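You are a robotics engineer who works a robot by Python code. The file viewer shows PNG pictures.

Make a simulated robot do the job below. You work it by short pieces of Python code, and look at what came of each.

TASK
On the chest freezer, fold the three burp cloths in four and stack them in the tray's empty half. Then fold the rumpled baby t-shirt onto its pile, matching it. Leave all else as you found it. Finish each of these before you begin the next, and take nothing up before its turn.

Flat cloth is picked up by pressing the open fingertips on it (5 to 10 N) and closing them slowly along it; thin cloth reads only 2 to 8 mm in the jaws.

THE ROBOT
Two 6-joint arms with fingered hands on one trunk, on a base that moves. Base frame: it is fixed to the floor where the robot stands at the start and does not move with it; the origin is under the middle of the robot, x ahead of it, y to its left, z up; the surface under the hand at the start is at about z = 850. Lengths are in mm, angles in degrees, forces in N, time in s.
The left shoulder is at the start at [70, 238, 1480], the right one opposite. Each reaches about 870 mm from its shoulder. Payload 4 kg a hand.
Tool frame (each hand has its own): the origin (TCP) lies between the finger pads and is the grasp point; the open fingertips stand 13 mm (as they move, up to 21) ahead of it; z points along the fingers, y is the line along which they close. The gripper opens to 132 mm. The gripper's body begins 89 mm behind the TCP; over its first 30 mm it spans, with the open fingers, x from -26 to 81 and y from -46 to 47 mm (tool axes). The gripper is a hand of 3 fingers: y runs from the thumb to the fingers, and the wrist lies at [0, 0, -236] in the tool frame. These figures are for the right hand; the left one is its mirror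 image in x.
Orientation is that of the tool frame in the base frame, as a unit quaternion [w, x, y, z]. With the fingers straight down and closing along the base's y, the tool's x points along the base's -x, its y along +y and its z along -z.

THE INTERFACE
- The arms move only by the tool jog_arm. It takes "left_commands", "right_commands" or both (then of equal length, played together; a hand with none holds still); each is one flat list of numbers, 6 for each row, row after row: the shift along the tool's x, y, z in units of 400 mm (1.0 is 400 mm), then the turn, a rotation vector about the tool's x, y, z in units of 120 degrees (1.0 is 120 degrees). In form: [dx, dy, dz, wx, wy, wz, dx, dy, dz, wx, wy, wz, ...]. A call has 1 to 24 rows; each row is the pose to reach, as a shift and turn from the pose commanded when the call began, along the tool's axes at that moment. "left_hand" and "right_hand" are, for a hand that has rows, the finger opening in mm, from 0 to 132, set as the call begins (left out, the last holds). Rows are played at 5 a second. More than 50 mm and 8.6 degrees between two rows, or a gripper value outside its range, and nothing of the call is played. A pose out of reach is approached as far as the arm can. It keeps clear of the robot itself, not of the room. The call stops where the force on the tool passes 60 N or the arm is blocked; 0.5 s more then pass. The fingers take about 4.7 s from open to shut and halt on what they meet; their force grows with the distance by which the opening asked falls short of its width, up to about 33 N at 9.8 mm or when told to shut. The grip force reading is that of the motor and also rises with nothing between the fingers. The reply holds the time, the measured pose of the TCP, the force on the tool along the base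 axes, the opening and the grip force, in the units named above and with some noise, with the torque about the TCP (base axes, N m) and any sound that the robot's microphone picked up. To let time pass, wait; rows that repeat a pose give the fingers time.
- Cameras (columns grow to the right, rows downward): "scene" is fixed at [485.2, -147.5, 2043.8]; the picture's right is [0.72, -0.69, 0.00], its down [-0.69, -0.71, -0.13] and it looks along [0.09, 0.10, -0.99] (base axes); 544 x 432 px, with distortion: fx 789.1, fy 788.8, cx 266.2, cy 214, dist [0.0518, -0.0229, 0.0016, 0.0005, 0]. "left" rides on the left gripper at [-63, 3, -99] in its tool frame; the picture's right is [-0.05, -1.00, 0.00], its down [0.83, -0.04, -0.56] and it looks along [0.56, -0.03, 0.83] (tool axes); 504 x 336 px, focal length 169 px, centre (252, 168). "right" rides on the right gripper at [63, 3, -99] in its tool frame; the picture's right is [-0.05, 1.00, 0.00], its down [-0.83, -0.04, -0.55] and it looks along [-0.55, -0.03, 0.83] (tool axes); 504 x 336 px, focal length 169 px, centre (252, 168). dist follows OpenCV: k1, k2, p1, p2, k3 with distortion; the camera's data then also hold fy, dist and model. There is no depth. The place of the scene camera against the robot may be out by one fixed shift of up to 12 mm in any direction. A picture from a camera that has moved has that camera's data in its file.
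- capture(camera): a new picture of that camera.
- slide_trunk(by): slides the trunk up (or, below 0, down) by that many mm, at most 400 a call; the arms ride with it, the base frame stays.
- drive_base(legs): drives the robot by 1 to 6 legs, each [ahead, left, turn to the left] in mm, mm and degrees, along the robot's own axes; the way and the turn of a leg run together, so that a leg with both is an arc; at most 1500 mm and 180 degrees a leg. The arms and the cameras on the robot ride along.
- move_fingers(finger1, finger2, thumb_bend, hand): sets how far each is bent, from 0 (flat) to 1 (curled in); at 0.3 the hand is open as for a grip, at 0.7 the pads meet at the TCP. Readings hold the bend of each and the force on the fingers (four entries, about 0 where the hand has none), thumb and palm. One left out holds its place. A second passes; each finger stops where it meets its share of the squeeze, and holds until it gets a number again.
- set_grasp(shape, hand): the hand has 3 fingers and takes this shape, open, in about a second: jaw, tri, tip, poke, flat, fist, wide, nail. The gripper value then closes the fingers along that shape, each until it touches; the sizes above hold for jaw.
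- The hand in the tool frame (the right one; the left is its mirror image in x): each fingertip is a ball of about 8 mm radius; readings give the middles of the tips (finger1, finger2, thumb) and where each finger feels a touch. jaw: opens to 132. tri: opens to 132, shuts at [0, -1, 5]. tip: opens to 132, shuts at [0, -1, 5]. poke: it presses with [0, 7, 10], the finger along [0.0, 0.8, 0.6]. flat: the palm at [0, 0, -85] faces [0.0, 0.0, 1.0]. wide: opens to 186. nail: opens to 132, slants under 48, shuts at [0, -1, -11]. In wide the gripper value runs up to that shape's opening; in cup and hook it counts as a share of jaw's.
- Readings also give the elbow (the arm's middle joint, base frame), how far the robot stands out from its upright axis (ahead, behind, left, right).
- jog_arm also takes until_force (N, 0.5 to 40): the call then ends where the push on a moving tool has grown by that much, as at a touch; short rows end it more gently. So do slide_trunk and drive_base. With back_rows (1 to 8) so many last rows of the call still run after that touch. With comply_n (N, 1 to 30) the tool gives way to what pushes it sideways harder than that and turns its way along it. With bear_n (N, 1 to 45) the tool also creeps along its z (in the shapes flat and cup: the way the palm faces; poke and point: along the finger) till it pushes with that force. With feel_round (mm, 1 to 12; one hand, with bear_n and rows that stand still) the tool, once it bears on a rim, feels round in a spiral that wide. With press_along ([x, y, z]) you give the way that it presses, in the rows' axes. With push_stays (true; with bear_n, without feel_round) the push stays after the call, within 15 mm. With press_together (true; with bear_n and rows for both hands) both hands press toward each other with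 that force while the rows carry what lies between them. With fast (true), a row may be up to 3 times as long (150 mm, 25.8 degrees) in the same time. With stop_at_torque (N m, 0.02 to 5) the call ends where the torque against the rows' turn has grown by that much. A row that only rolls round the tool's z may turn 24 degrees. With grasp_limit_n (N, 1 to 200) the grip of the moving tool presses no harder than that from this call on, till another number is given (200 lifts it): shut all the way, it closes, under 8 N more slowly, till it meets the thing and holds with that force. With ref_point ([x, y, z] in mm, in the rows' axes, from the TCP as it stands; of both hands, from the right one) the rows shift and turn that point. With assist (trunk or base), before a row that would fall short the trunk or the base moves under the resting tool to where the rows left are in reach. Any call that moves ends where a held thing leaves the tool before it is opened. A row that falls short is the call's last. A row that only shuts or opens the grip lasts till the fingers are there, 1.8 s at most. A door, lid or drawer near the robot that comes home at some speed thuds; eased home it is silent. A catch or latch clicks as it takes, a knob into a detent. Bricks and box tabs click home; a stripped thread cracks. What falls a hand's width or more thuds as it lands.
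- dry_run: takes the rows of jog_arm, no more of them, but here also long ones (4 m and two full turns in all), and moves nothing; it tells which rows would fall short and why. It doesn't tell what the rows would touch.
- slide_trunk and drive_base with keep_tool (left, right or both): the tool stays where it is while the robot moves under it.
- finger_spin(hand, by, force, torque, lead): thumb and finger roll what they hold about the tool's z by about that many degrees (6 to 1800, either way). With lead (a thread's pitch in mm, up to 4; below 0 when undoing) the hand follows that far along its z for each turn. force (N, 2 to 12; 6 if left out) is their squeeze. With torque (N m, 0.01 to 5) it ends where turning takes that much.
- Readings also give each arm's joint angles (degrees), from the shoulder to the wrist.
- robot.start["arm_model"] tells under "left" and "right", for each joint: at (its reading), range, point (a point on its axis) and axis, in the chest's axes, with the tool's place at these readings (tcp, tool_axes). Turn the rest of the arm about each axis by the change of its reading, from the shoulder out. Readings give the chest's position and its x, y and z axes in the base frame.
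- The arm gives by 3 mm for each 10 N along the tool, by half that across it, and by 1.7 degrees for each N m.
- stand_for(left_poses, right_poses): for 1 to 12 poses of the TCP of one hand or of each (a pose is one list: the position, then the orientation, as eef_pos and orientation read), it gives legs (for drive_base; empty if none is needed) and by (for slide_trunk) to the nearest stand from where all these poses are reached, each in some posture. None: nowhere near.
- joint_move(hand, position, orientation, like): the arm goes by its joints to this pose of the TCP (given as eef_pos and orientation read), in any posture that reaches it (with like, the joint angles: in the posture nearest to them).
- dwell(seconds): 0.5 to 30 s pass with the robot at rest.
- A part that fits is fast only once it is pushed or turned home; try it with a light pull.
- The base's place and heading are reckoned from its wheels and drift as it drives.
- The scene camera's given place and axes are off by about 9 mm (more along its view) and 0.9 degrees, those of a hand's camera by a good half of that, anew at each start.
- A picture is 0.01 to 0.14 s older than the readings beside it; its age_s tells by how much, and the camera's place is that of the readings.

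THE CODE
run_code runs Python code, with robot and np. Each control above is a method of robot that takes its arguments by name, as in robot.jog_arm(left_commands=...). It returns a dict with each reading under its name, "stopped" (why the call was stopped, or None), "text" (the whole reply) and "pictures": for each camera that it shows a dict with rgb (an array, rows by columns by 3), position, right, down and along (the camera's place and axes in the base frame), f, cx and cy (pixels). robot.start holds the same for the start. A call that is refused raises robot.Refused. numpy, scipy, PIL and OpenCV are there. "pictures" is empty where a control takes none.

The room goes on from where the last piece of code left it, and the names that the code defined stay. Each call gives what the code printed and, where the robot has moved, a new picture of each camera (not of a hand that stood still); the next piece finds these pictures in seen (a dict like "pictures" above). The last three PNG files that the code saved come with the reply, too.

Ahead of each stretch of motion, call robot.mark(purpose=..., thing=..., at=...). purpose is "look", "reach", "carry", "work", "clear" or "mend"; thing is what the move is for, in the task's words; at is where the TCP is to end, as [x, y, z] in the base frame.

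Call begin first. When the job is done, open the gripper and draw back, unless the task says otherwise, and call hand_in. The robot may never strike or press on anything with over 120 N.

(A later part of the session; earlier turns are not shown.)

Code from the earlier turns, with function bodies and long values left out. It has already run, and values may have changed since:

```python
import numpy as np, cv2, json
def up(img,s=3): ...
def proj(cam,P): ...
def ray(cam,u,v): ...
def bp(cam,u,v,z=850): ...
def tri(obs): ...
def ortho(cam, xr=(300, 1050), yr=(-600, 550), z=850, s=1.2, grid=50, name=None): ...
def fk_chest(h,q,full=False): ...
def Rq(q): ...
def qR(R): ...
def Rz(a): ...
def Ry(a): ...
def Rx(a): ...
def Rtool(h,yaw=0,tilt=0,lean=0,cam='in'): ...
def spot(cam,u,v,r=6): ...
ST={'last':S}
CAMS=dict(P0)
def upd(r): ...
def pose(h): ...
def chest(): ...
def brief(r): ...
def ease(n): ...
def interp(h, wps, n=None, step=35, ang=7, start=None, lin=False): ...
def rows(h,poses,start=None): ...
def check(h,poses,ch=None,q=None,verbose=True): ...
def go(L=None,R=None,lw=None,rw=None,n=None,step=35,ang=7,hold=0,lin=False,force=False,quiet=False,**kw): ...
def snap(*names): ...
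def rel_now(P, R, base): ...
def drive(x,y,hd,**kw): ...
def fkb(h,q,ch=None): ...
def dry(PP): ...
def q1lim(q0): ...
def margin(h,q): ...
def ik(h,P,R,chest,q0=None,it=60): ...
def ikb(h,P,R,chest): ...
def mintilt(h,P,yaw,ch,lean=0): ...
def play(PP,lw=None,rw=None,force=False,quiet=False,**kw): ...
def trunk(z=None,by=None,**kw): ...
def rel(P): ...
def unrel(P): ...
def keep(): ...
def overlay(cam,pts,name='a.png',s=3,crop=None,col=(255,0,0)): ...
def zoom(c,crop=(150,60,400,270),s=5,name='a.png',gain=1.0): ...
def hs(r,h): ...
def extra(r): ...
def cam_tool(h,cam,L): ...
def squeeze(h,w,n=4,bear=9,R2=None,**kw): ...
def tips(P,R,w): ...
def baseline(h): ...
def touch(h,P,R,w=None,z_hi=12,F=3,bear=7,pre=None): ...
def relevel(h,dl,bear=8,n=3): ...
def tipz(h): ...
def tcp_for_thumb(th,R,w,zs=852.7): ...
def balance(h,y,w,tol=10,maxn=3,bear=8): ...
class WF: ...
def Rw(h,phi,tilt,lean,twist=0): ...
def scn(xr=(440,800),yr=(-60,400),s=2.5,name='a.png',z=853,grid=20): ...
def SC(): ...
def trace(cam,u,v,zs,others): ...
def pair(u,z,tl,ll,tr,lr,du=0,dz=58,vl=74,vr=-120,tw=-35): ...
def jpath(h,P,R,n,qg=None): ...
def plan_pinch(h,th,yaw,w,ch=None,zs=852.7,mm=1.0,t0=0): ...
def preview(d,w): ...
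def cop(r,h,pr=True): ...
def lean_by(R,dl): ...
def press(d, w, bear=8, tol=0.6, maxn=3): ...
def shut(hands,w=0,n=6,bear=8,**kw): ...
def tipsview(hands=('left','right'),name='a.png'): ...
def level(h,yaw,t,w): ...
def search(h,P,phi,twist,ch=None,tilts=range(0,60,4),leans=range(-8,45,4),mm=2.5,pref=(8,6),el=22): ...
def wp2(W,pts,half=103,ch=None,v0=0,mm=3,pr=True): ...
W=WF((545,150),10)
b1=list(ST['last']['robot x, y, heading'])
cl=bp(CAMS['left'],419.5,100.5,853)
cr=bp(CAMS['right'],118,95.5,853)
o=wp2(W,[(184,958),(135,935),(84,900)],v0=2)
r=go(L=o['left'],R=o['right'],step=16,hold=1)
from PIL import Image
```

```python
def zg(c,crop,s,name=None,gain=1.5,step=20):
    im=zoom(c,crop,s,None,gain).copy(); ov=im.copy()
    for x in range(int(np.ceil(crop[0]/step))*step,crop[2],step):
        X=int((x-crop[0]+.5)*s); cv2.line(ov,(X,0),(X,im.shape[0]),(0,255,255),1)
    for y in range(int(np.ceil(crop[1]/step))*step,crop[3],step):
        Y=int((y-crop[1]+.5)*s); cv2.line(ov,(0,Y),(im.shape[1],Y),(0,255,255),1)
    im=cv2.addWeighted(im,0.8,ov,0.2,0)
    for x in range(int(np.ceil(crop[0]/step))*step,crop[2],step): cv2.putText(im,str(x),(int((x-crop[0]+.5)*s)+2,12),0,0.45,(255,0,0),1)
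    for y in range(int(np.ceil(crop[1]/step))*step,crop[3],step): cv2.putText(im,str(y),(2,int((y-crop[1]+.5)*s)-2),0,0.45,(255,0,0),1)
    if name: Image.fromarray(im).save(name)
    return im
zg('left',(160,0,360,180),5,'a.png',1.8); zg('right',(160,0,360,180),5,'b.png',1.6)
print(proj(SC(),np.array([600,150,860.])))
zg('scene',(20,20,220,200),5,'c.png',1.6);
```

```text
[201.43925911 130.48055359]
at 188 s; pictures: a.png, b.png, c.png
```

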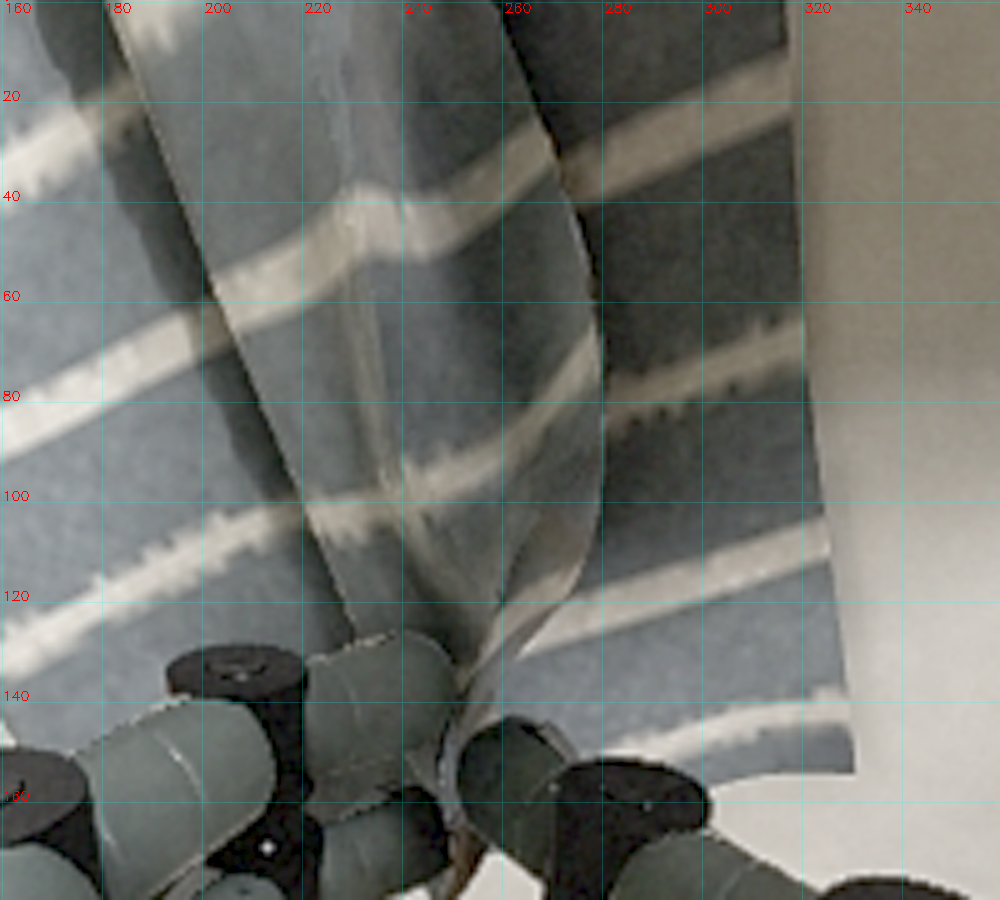

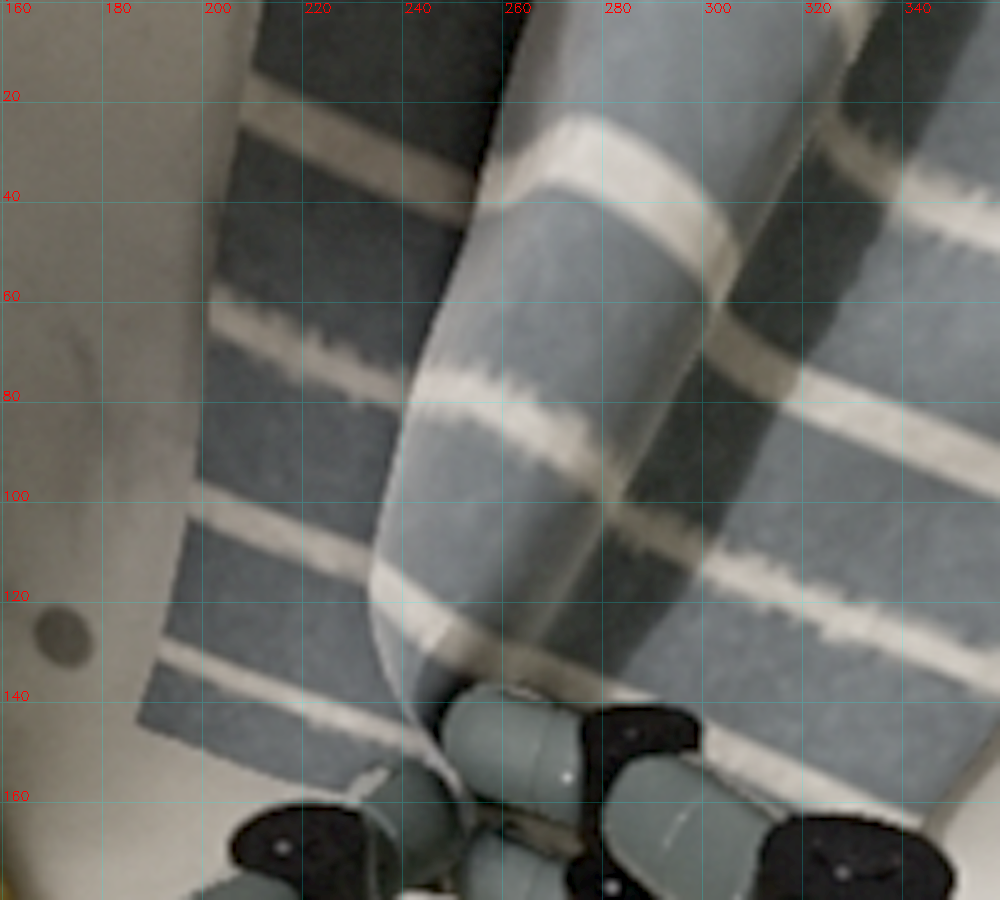

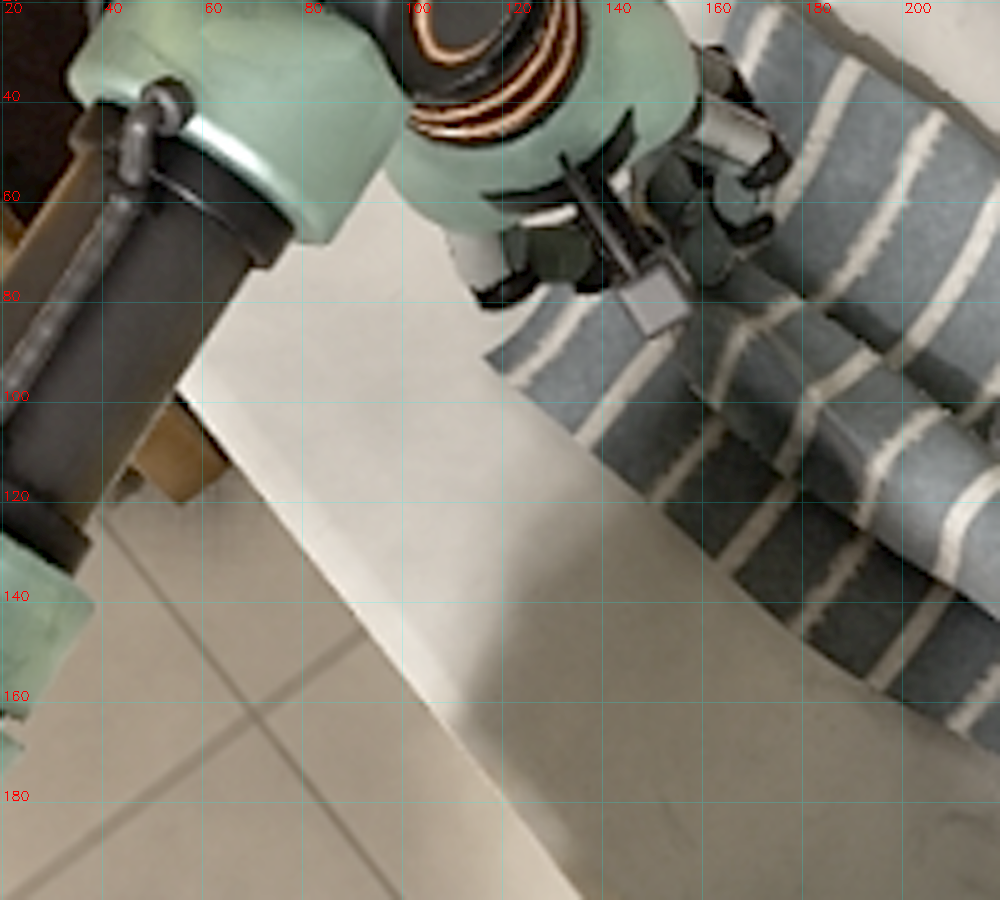

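```python
def HC(h):
    c=dict(CAMS[h]); 
    if h=='left': c['cx']=c['cx']+2; c['cy']=c['cy']-5
    else: c['cx']=c['cx']-2
    return c
for nm,h,a,b in (('e4','left',(269,28),(176.5,114)),('e3','left',(278,69),(162,99)),('r4','left',(203,59),(195,92)),('m4','left',(235,43),(182,99)),('hem4','left',(317,17),(164,133)),('e6','right',(255,37),(209,135))):
    P,e=tri([(HC(h),*a),(SC(),*b)]); print(nm,P.round(0),W.inv(P).round(0),np.round(e,1))
```

```text
e4 [588. 193. 869.] [ 50.  35. 869.] [1.2 1.2]
e3 [586. 218. 896.] [ 52.  59. 896.] [0.9 0.9]
r4 [635. 200. 868.] [ 97.  33. 868.] [1.3 1.3]
m4 [608. 199. 886.] [ 71.  38. 886.] [1. 1.]
hem4 [555. 190. 850.] [ 17.  38. 850.] [1.7 1.7]
e6 [603. 135. 866.] [ 54. -24. 866.] [0. 0.]
at 188 s; pictures: none, as the robot has not moved
```

```python
wp=wp2(W,[(57,893)],v0=4)
robot.mark(purpose='work',thing='blue burp cloth: first fold',at=wp['left'][-1][0].tolist())
r=go(L=wp['left'],R=wp['right'],n=4)
snap('scene','left','right')
zg('left',(160,0,360,180),5,'a.png',1.8); zg('right',(160,0,360,180),5,'b.png',1.6);scn((480,780),(0,340),3,'c.png');
```

```text
left (57, 893) (8, 4, 6.9); right (57, 893) (20, -8, 3.0); 
NOTE ["left joints allow a turn about the tool's z of: [140.0, -200.0]", "right joints allow a turn about the tool's z of: [180.0, -160.0]"]
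t 190.2 stopped None
  left [582.5, 265.0, 893.0] F [-0.4, -0.1, 0.0] w 8.2 gf 15.0 q [31.9, -6.4, 0.0, 59.9, 3.0, -88.7, -31.5]
  right [618.7, 61.5, 893.5] F [0.3, 1.1, 0.6] w 4.8 gf 14.9 q [31.9, -10.6, 0.0, 56.7, 12.1, -91.1, -8.6]
at 190 s; pictures: scene, right, left, a.png, b.png, c.png
```

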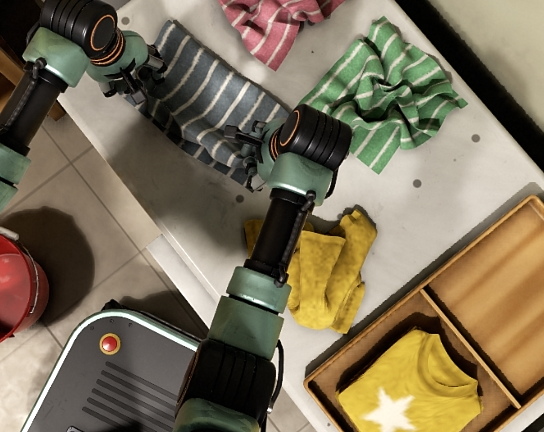

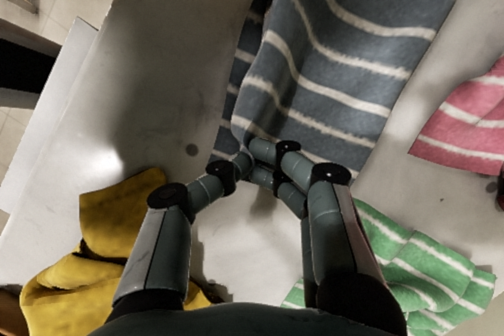

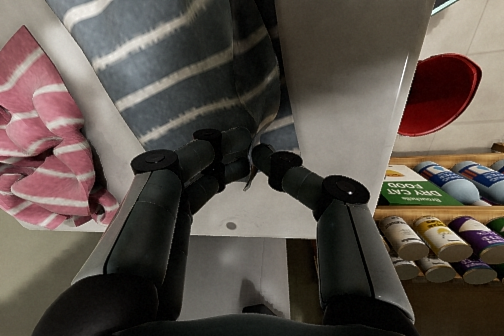

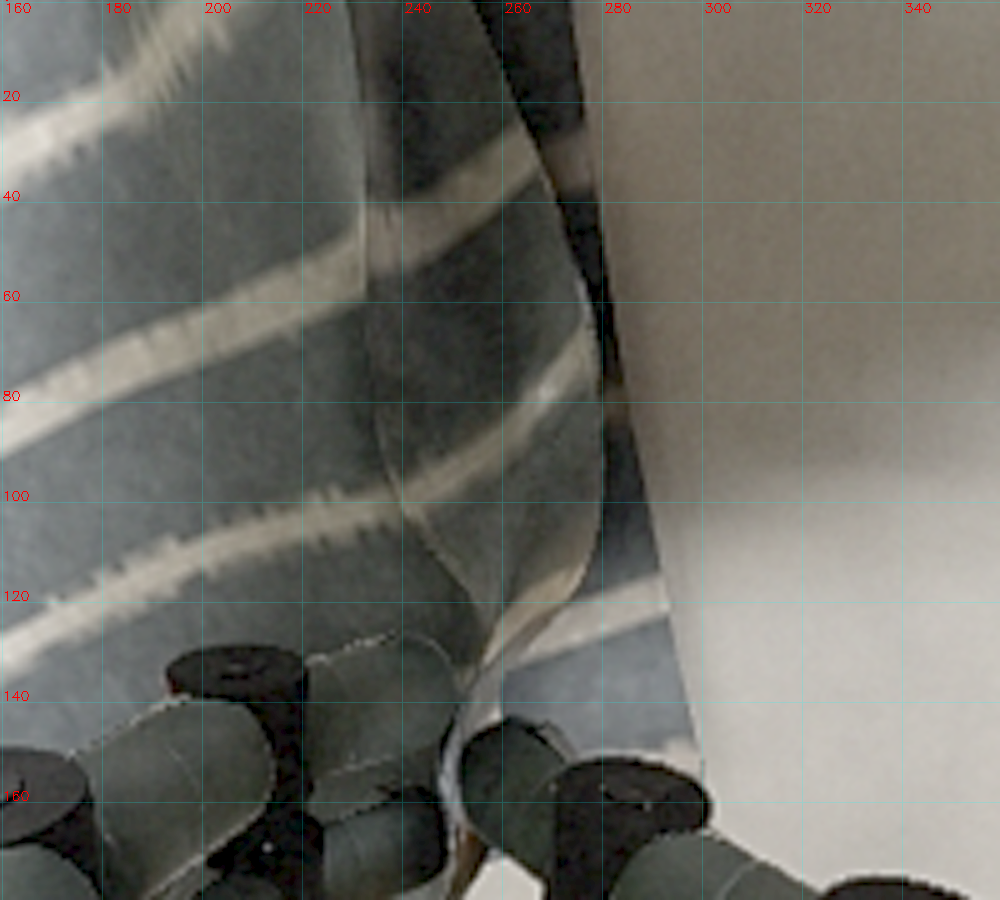

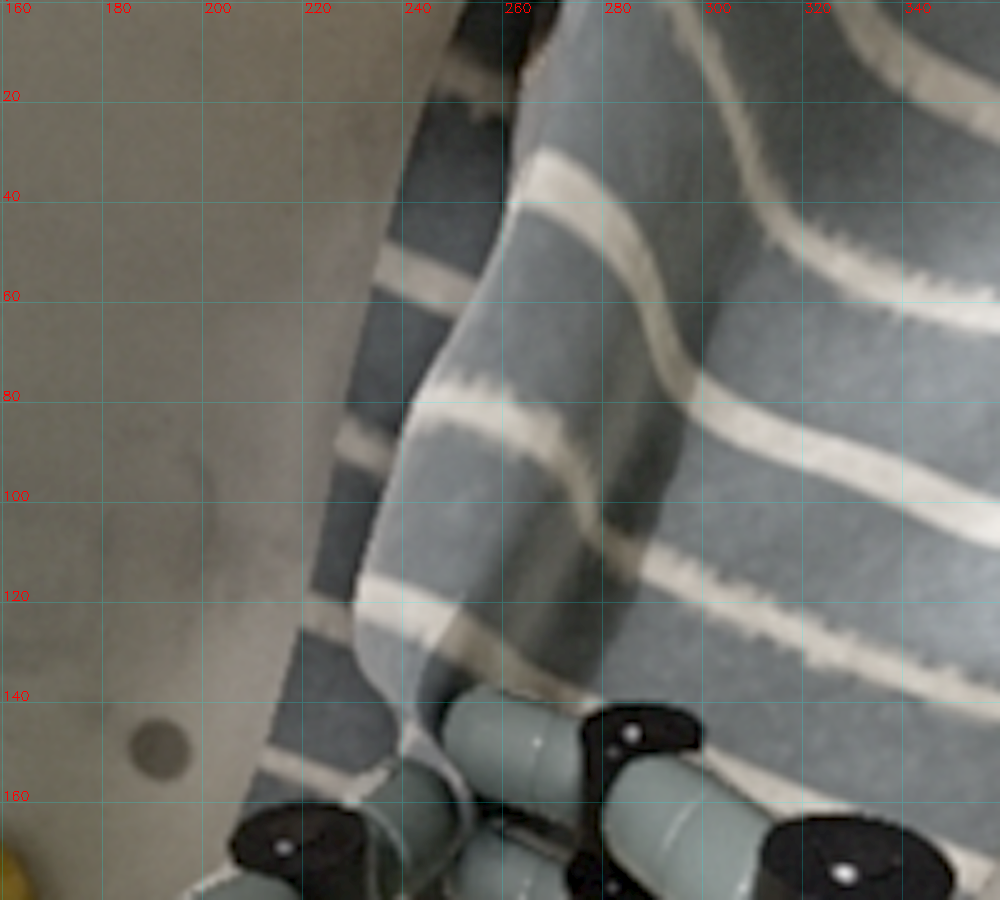

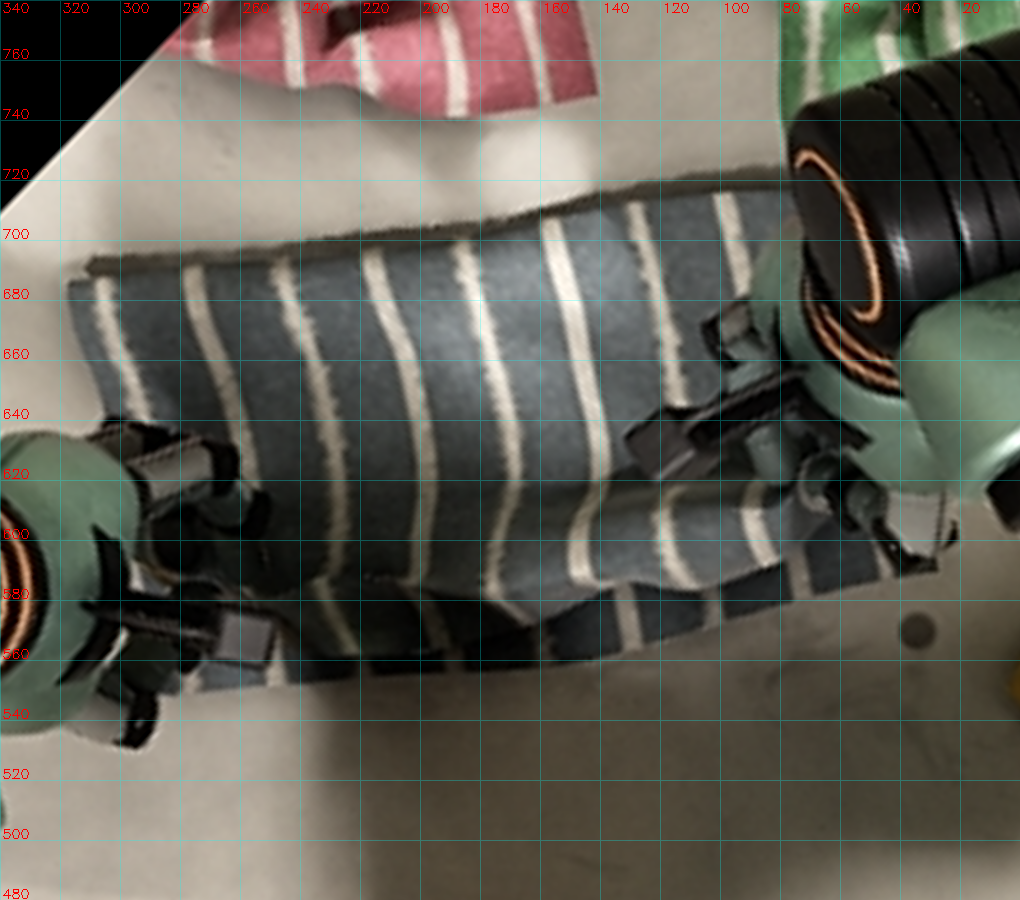

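```python
wp=wp2(W,[(59,907)],v0=2,half=104)
r=go(L=wp['left'],R=wp['right'],n=3)
snap('scene','left','right')
zg('left',(160,0,360,180),5,'a.png',1.8); zg('right',(160,0,360,180),5,'b.png',1.6);scn((480,780),(0,340),3,'c.png');
```

```text
left (59, 907) (8, 4, 6.8); right (59, 907) (20, -8, 3.2); 
NOTE ["left joints allow a turn about the tool's z of: [140.0, -200.0]", "right joints allow a turn about the tool's z of: [180.0, -160.0]"]
t 191.3 stopped None
  left [584.8, 264.0, 907.2] F [-0.6, 0.3, -0.2] w 8.2 gf 14.4 q [32.0, -6.7, 0.0, 62.2, 2.7, -91.0, -30.7]
  right [621.3, 60.5, 906.7] F [0.4, 0.8, 0.2] w 4.8 gf 15.1 q [32.2, -10.4, 0.0, 58.6, 12.8, -93.4, -8.1]
at 192 s; pictures: scene, right, left, a.png, b.png, c.png
```

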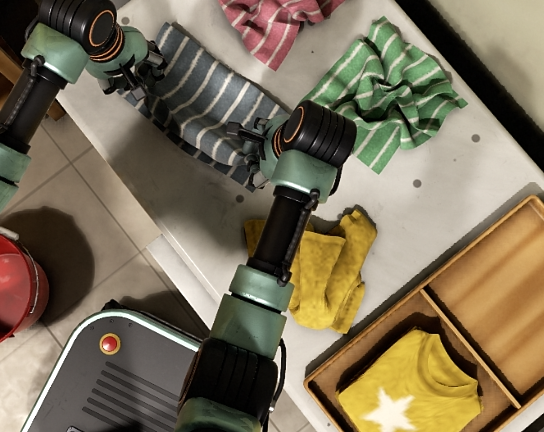

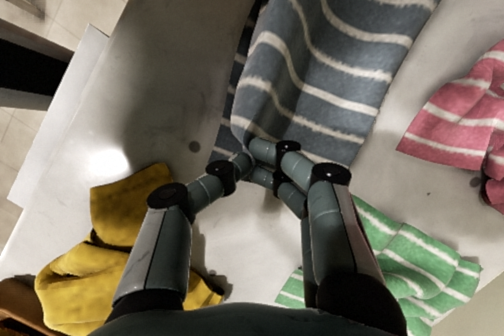

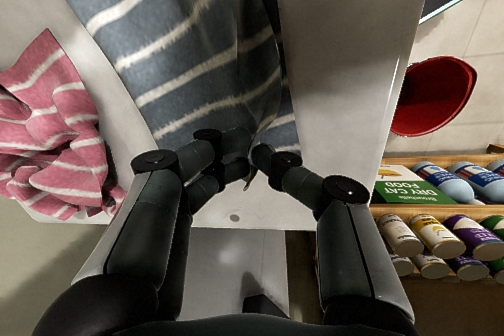

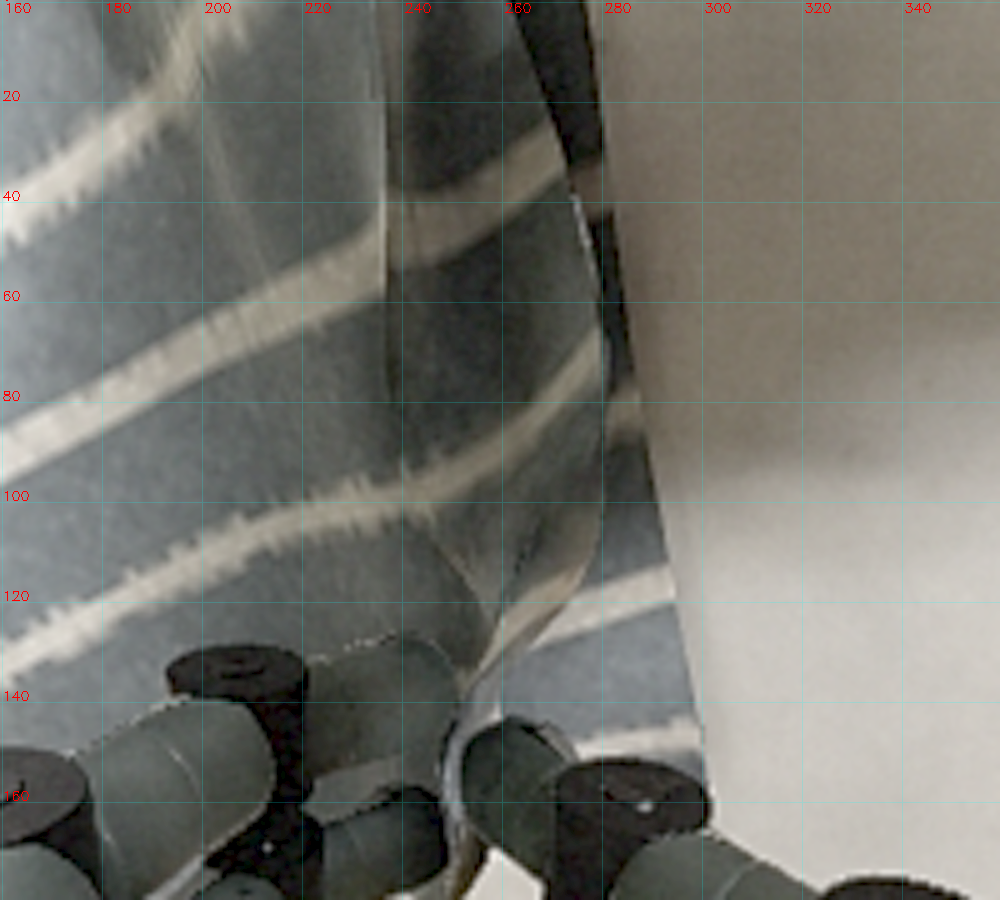

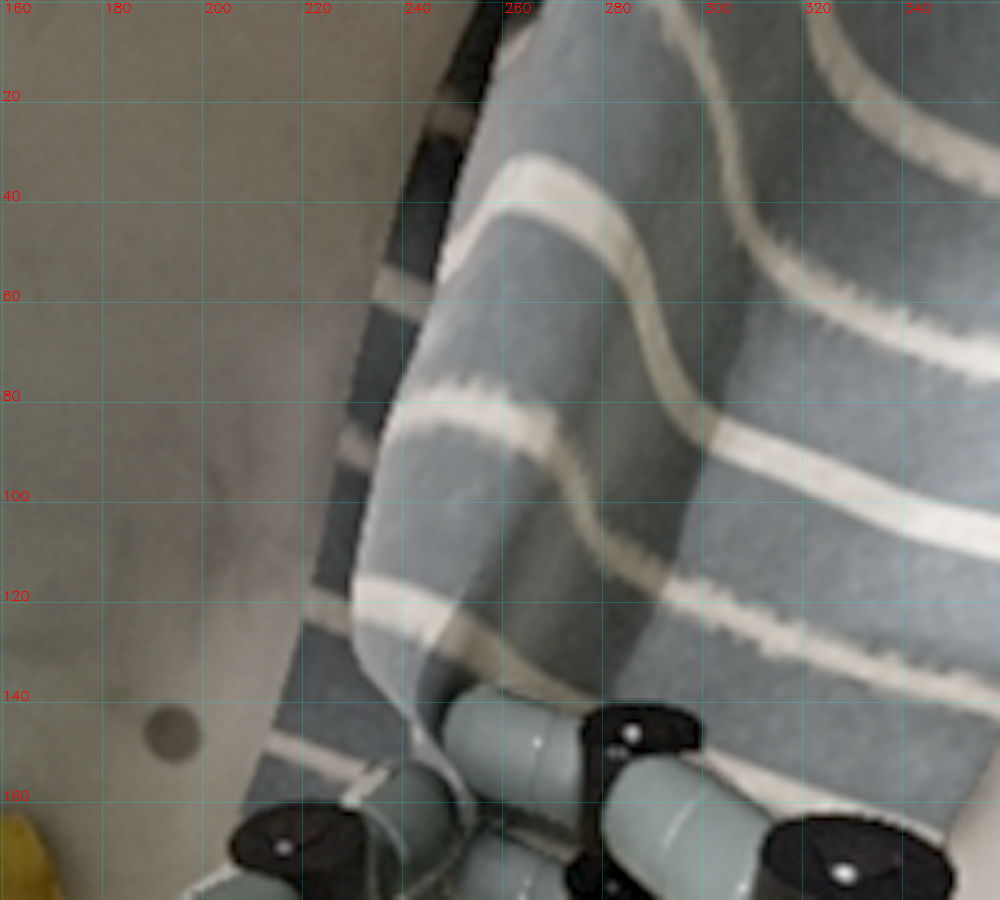

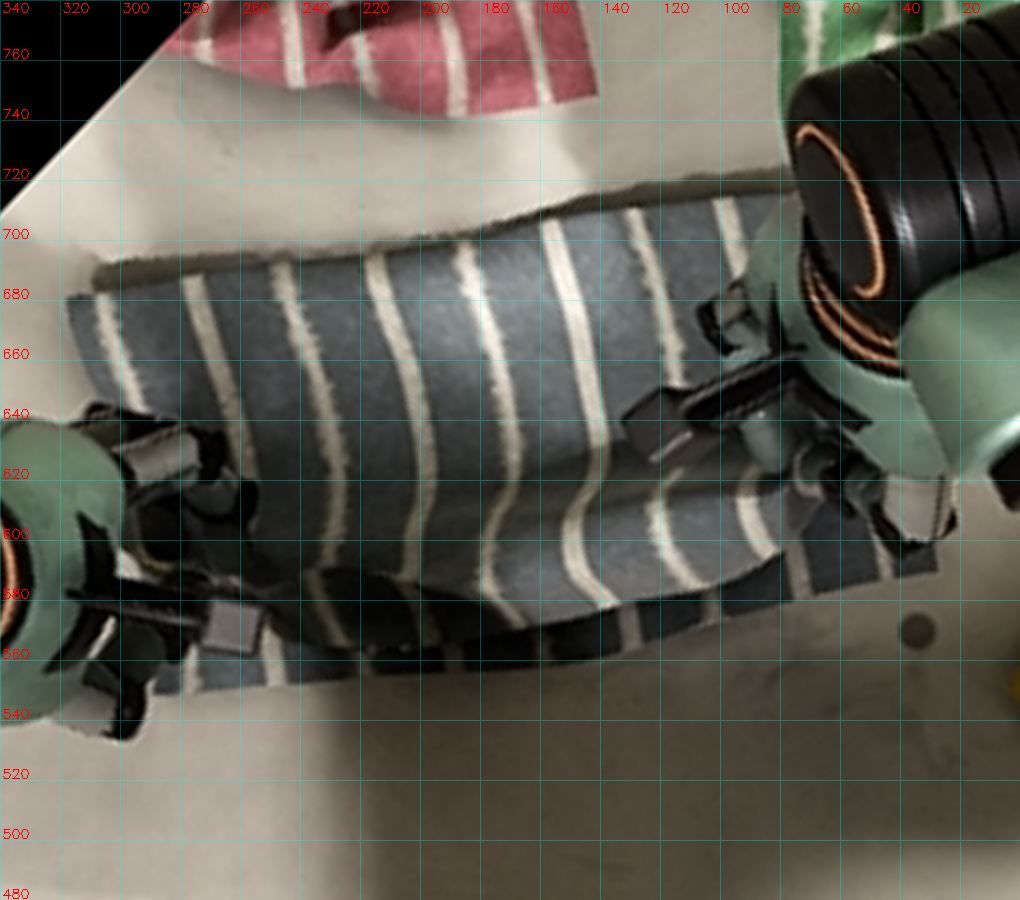

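```python
wp=wp2(W,[(57,894),(65,877)],v0=1,half=104)
for h in wp:
    for w in (5,20,36): print(h,w,(tips(*wp[h][-1],w)[:,2]-8).round(1))
r=go(L=wp['left'],R=wp['right'],n=5)
snap('scene','left','right')
zg('left',(160,0,360,180),5,'a.png',1.8); zg('right',(160,0,360,180),5,'b.png',1.6);scn((480,780),(0,340),3,'c.png');
```

```text
left (57, 894) (8, 4, 6.7); right (57, 894) (20, -8, 3.3); 
left (65, 877) (8, 4, 7.6); right (65, 877) (16, -8, 3.6); 
left 5 [864.1 866.3 863.6]
left 20 [865.  867.3 862.7]
left 36 [866.  868.2 861.7]
right 5 [867.5 860.3 865.2]
right 20 [867.5 860.2 865.3]
right 36 [867.4 860.2 865.4]
NOTE ["left joints allow a turn about the tool's z of: [140.0, -200.0]", "right joints allow a turn about the tool's z of: [180.0, -160.0]"]
t 193.1 stopped None
  left [590.0, 264.9, 877.2] F [-0.7, -0.2, 0.4] w 8.2 gf 14.9 q [33.7, -6.5, 0.0, 54.0, 2.8, -84.3, -31.5]
  right [626.2, 59.6, 877.3] F [0.2, 0.7, 0.8] w 4.8 gf 14.8 q [35.1, -11.0, 0.0, 49.2, 8.8, -87.6, -8.7]
at 193 s; pictures: scene, right, left, a.png, b.png, c.png
```

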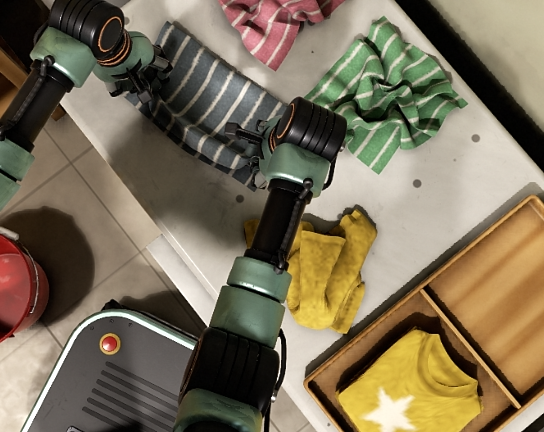

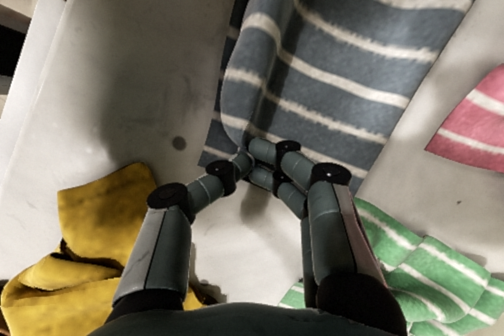

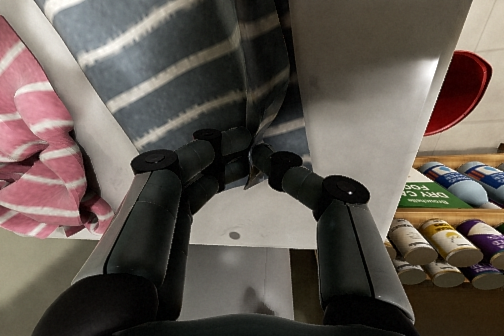

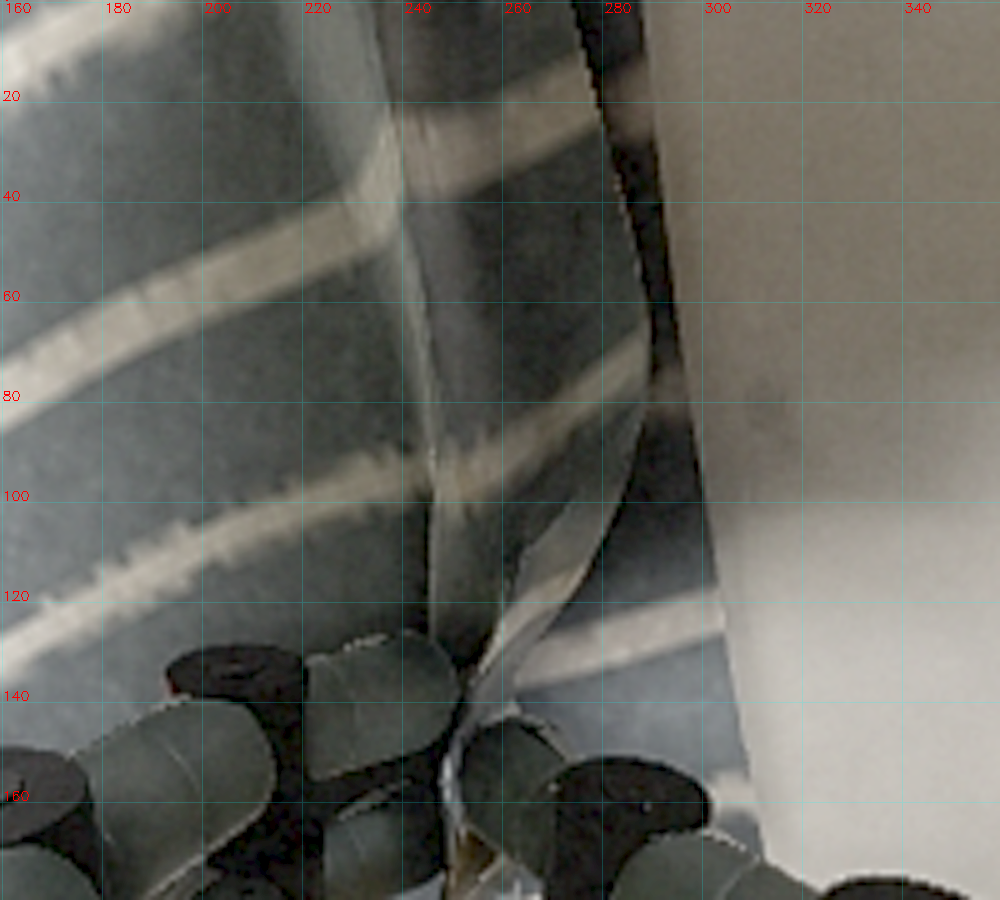

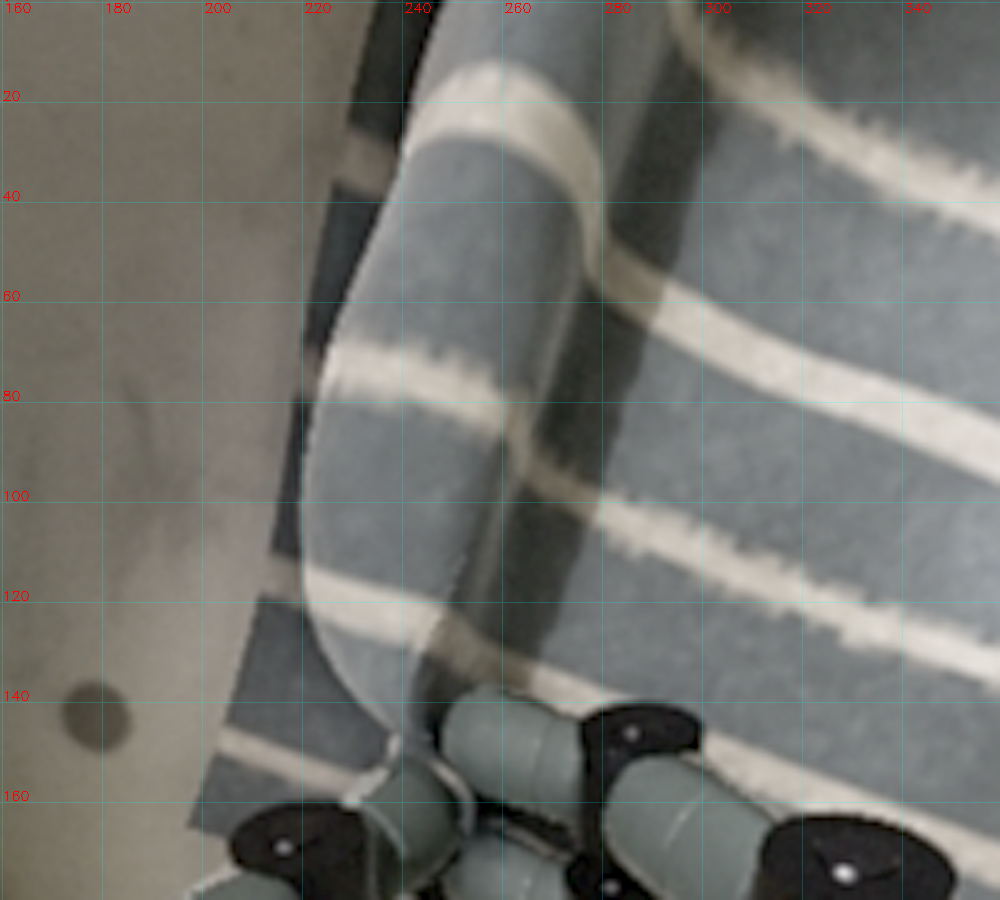

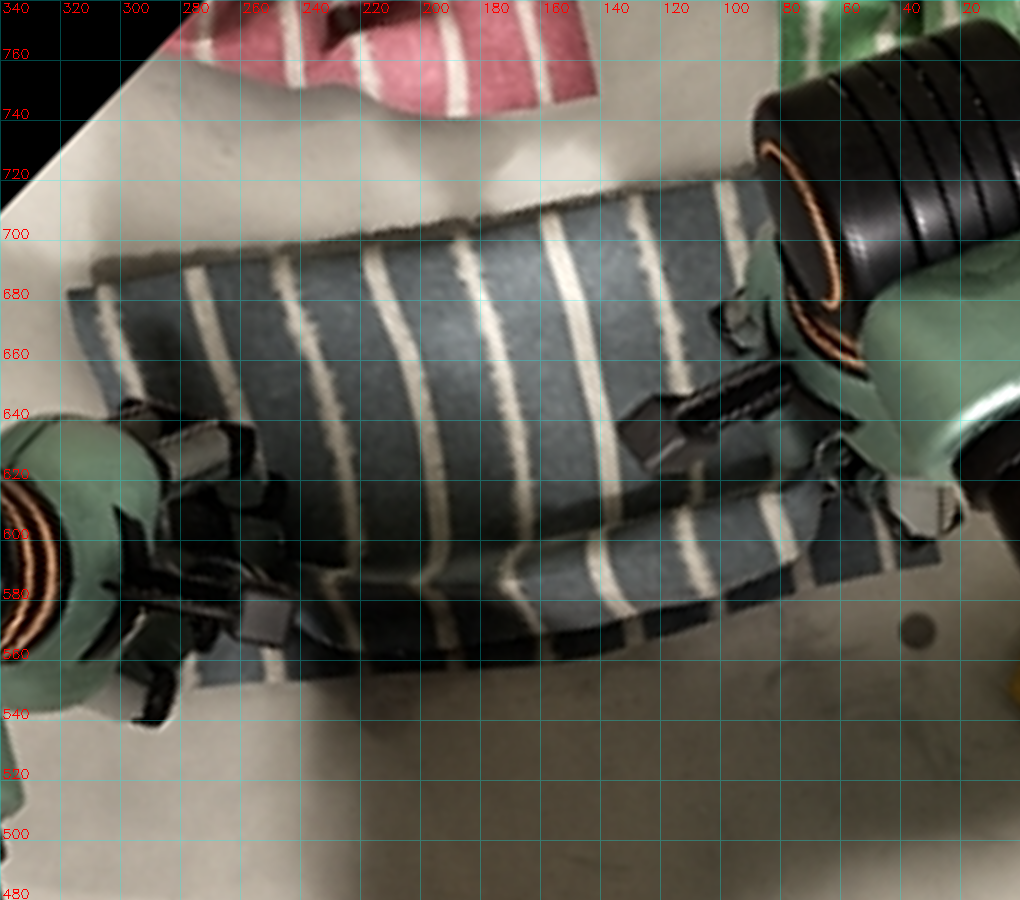

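```python
robot.mark(purpose='clear',thing='blue burp cloth',at=(pose('left')[0]+[0,0,3]).tolist())
r=go(L=[(pose('left')[0]+[0,0,3],None)],R=[(pose('right')[0]+[0,0,4],None)],lw=70,rw=70,n=3,hold=7)
snap('scene','left','right')
zg('left',(160,0,360,220),4,'a.png',1.8); zg('right',(160,0,360,220),4,'b.png',1.6);scn((480,780),(0,340),3,'c.png');
```

```text
NOTE ["left joints allow a turn about the tool's z of: [140.0, -200.0]", "right joints allow a turn about the tool's z of: [180.0, -160.0]"]
t 195.2 stopped None
  left [590.4, 264.8, 880.0] F [-0.4, 0.5, 0.0] w 69.5 gf 0.0 q [33.7, -6.5, 0.0, 54.6, 2.8, -84.9, -31.5]
  right [626.6, 60.0, 880.9] F [0.4, 0.5, 0.3] w 69.3 gf 0.2 q [35.0, -11.1, 0.0, 50.0, 8.8, -88.3, -8.5]
at 195 s; pictures: scene, right, left, a.png, b.png, c.png
```

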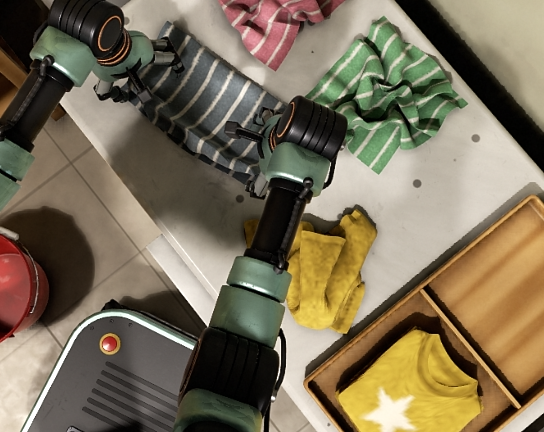

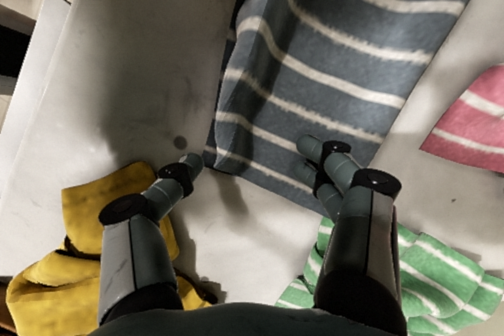

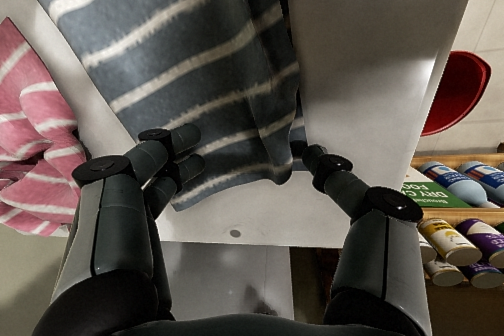

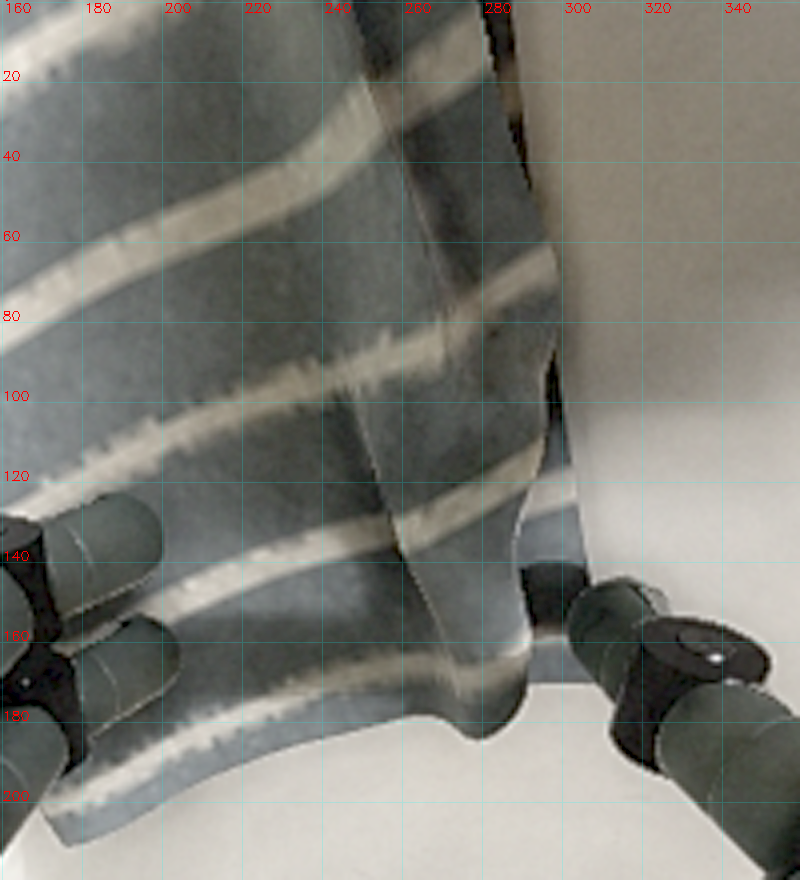

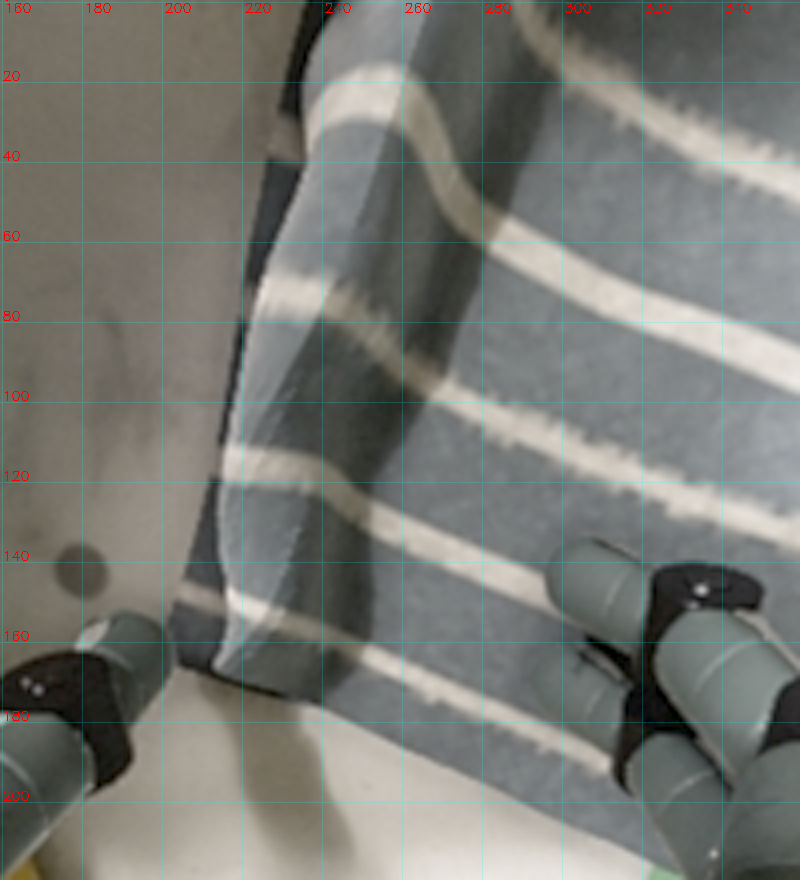

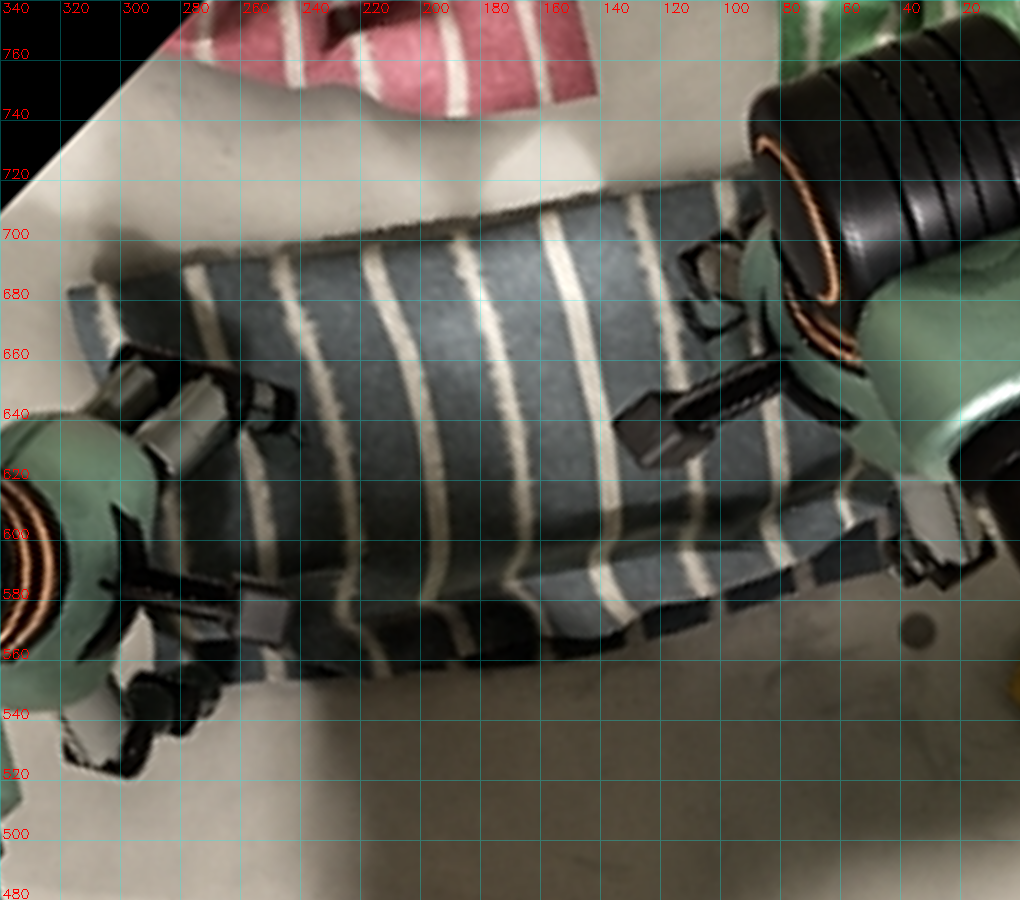

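```python
print(ST['last']['robot x, y, heading'],ST['last']['chest position'])
print({k:v for k,v in ST['last'].items() if 'stands' in k or 'elbow' in k})
print([ (j['range']) for j in robot.start['arm_model']['right']['joints']] if 'joints' in robot.start['arm_model']['right'] else robot.start['arm_model']['right'])
scn((400,960),(-520,-120),2,'a.png',z=860);
```

```text
[68.7, -68.5, 19.3] [74.7, -66.3, 1402.2]
{'left_elbow': [261.0, 211.0, 1154.0], 'right_elbow': [388.0, -144.0, 1162.0], 'stands out': [670.0, 270.0, 300.0, 300.0]}
{'at': [18.57, -4.72, 0.0, 88.06, -4.66, -106.51, -89.85], 'range': [[-66.0, 170.0], [-23.0, 147.0], [0.0, 0.0], [2.0, 144.0], [-164.0, 164.0], [-115.0, 115.0], [-172.0, 172.0]], 'point': [[65.9, -167.9, 0.6], [65.9, -237.7, 0.6], [96.7, -229.8, -90.1], [196.8, -211.3, -292.3], [302.1, -208.6, -291.7], [507.4, -208.0, -229.6], [507.7, -207.9, -284.6]], 'axis': [[0.0, -1.0, 0.0], [-0.947, 0.0, -0.3212], [0.0, 0.0, 0.0], [0.0265, -0.9966, -0.078], [0.9573, 0.0028, 0.2891], [0.003, -1.0, -0.0003], [0.0051, 0.0003, -1.0]], 'slides': [False, False, False, False, False, False, False], 'tcp': [508.6, -207.9, -466.0], 'tool_axes': [[-1.0, -0.0003, -0.0051], [-0.0003, 1.0, 0.0003], [0.0051, 0.0003, -1.0]]}
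at 195 s; pictures: a.png
```

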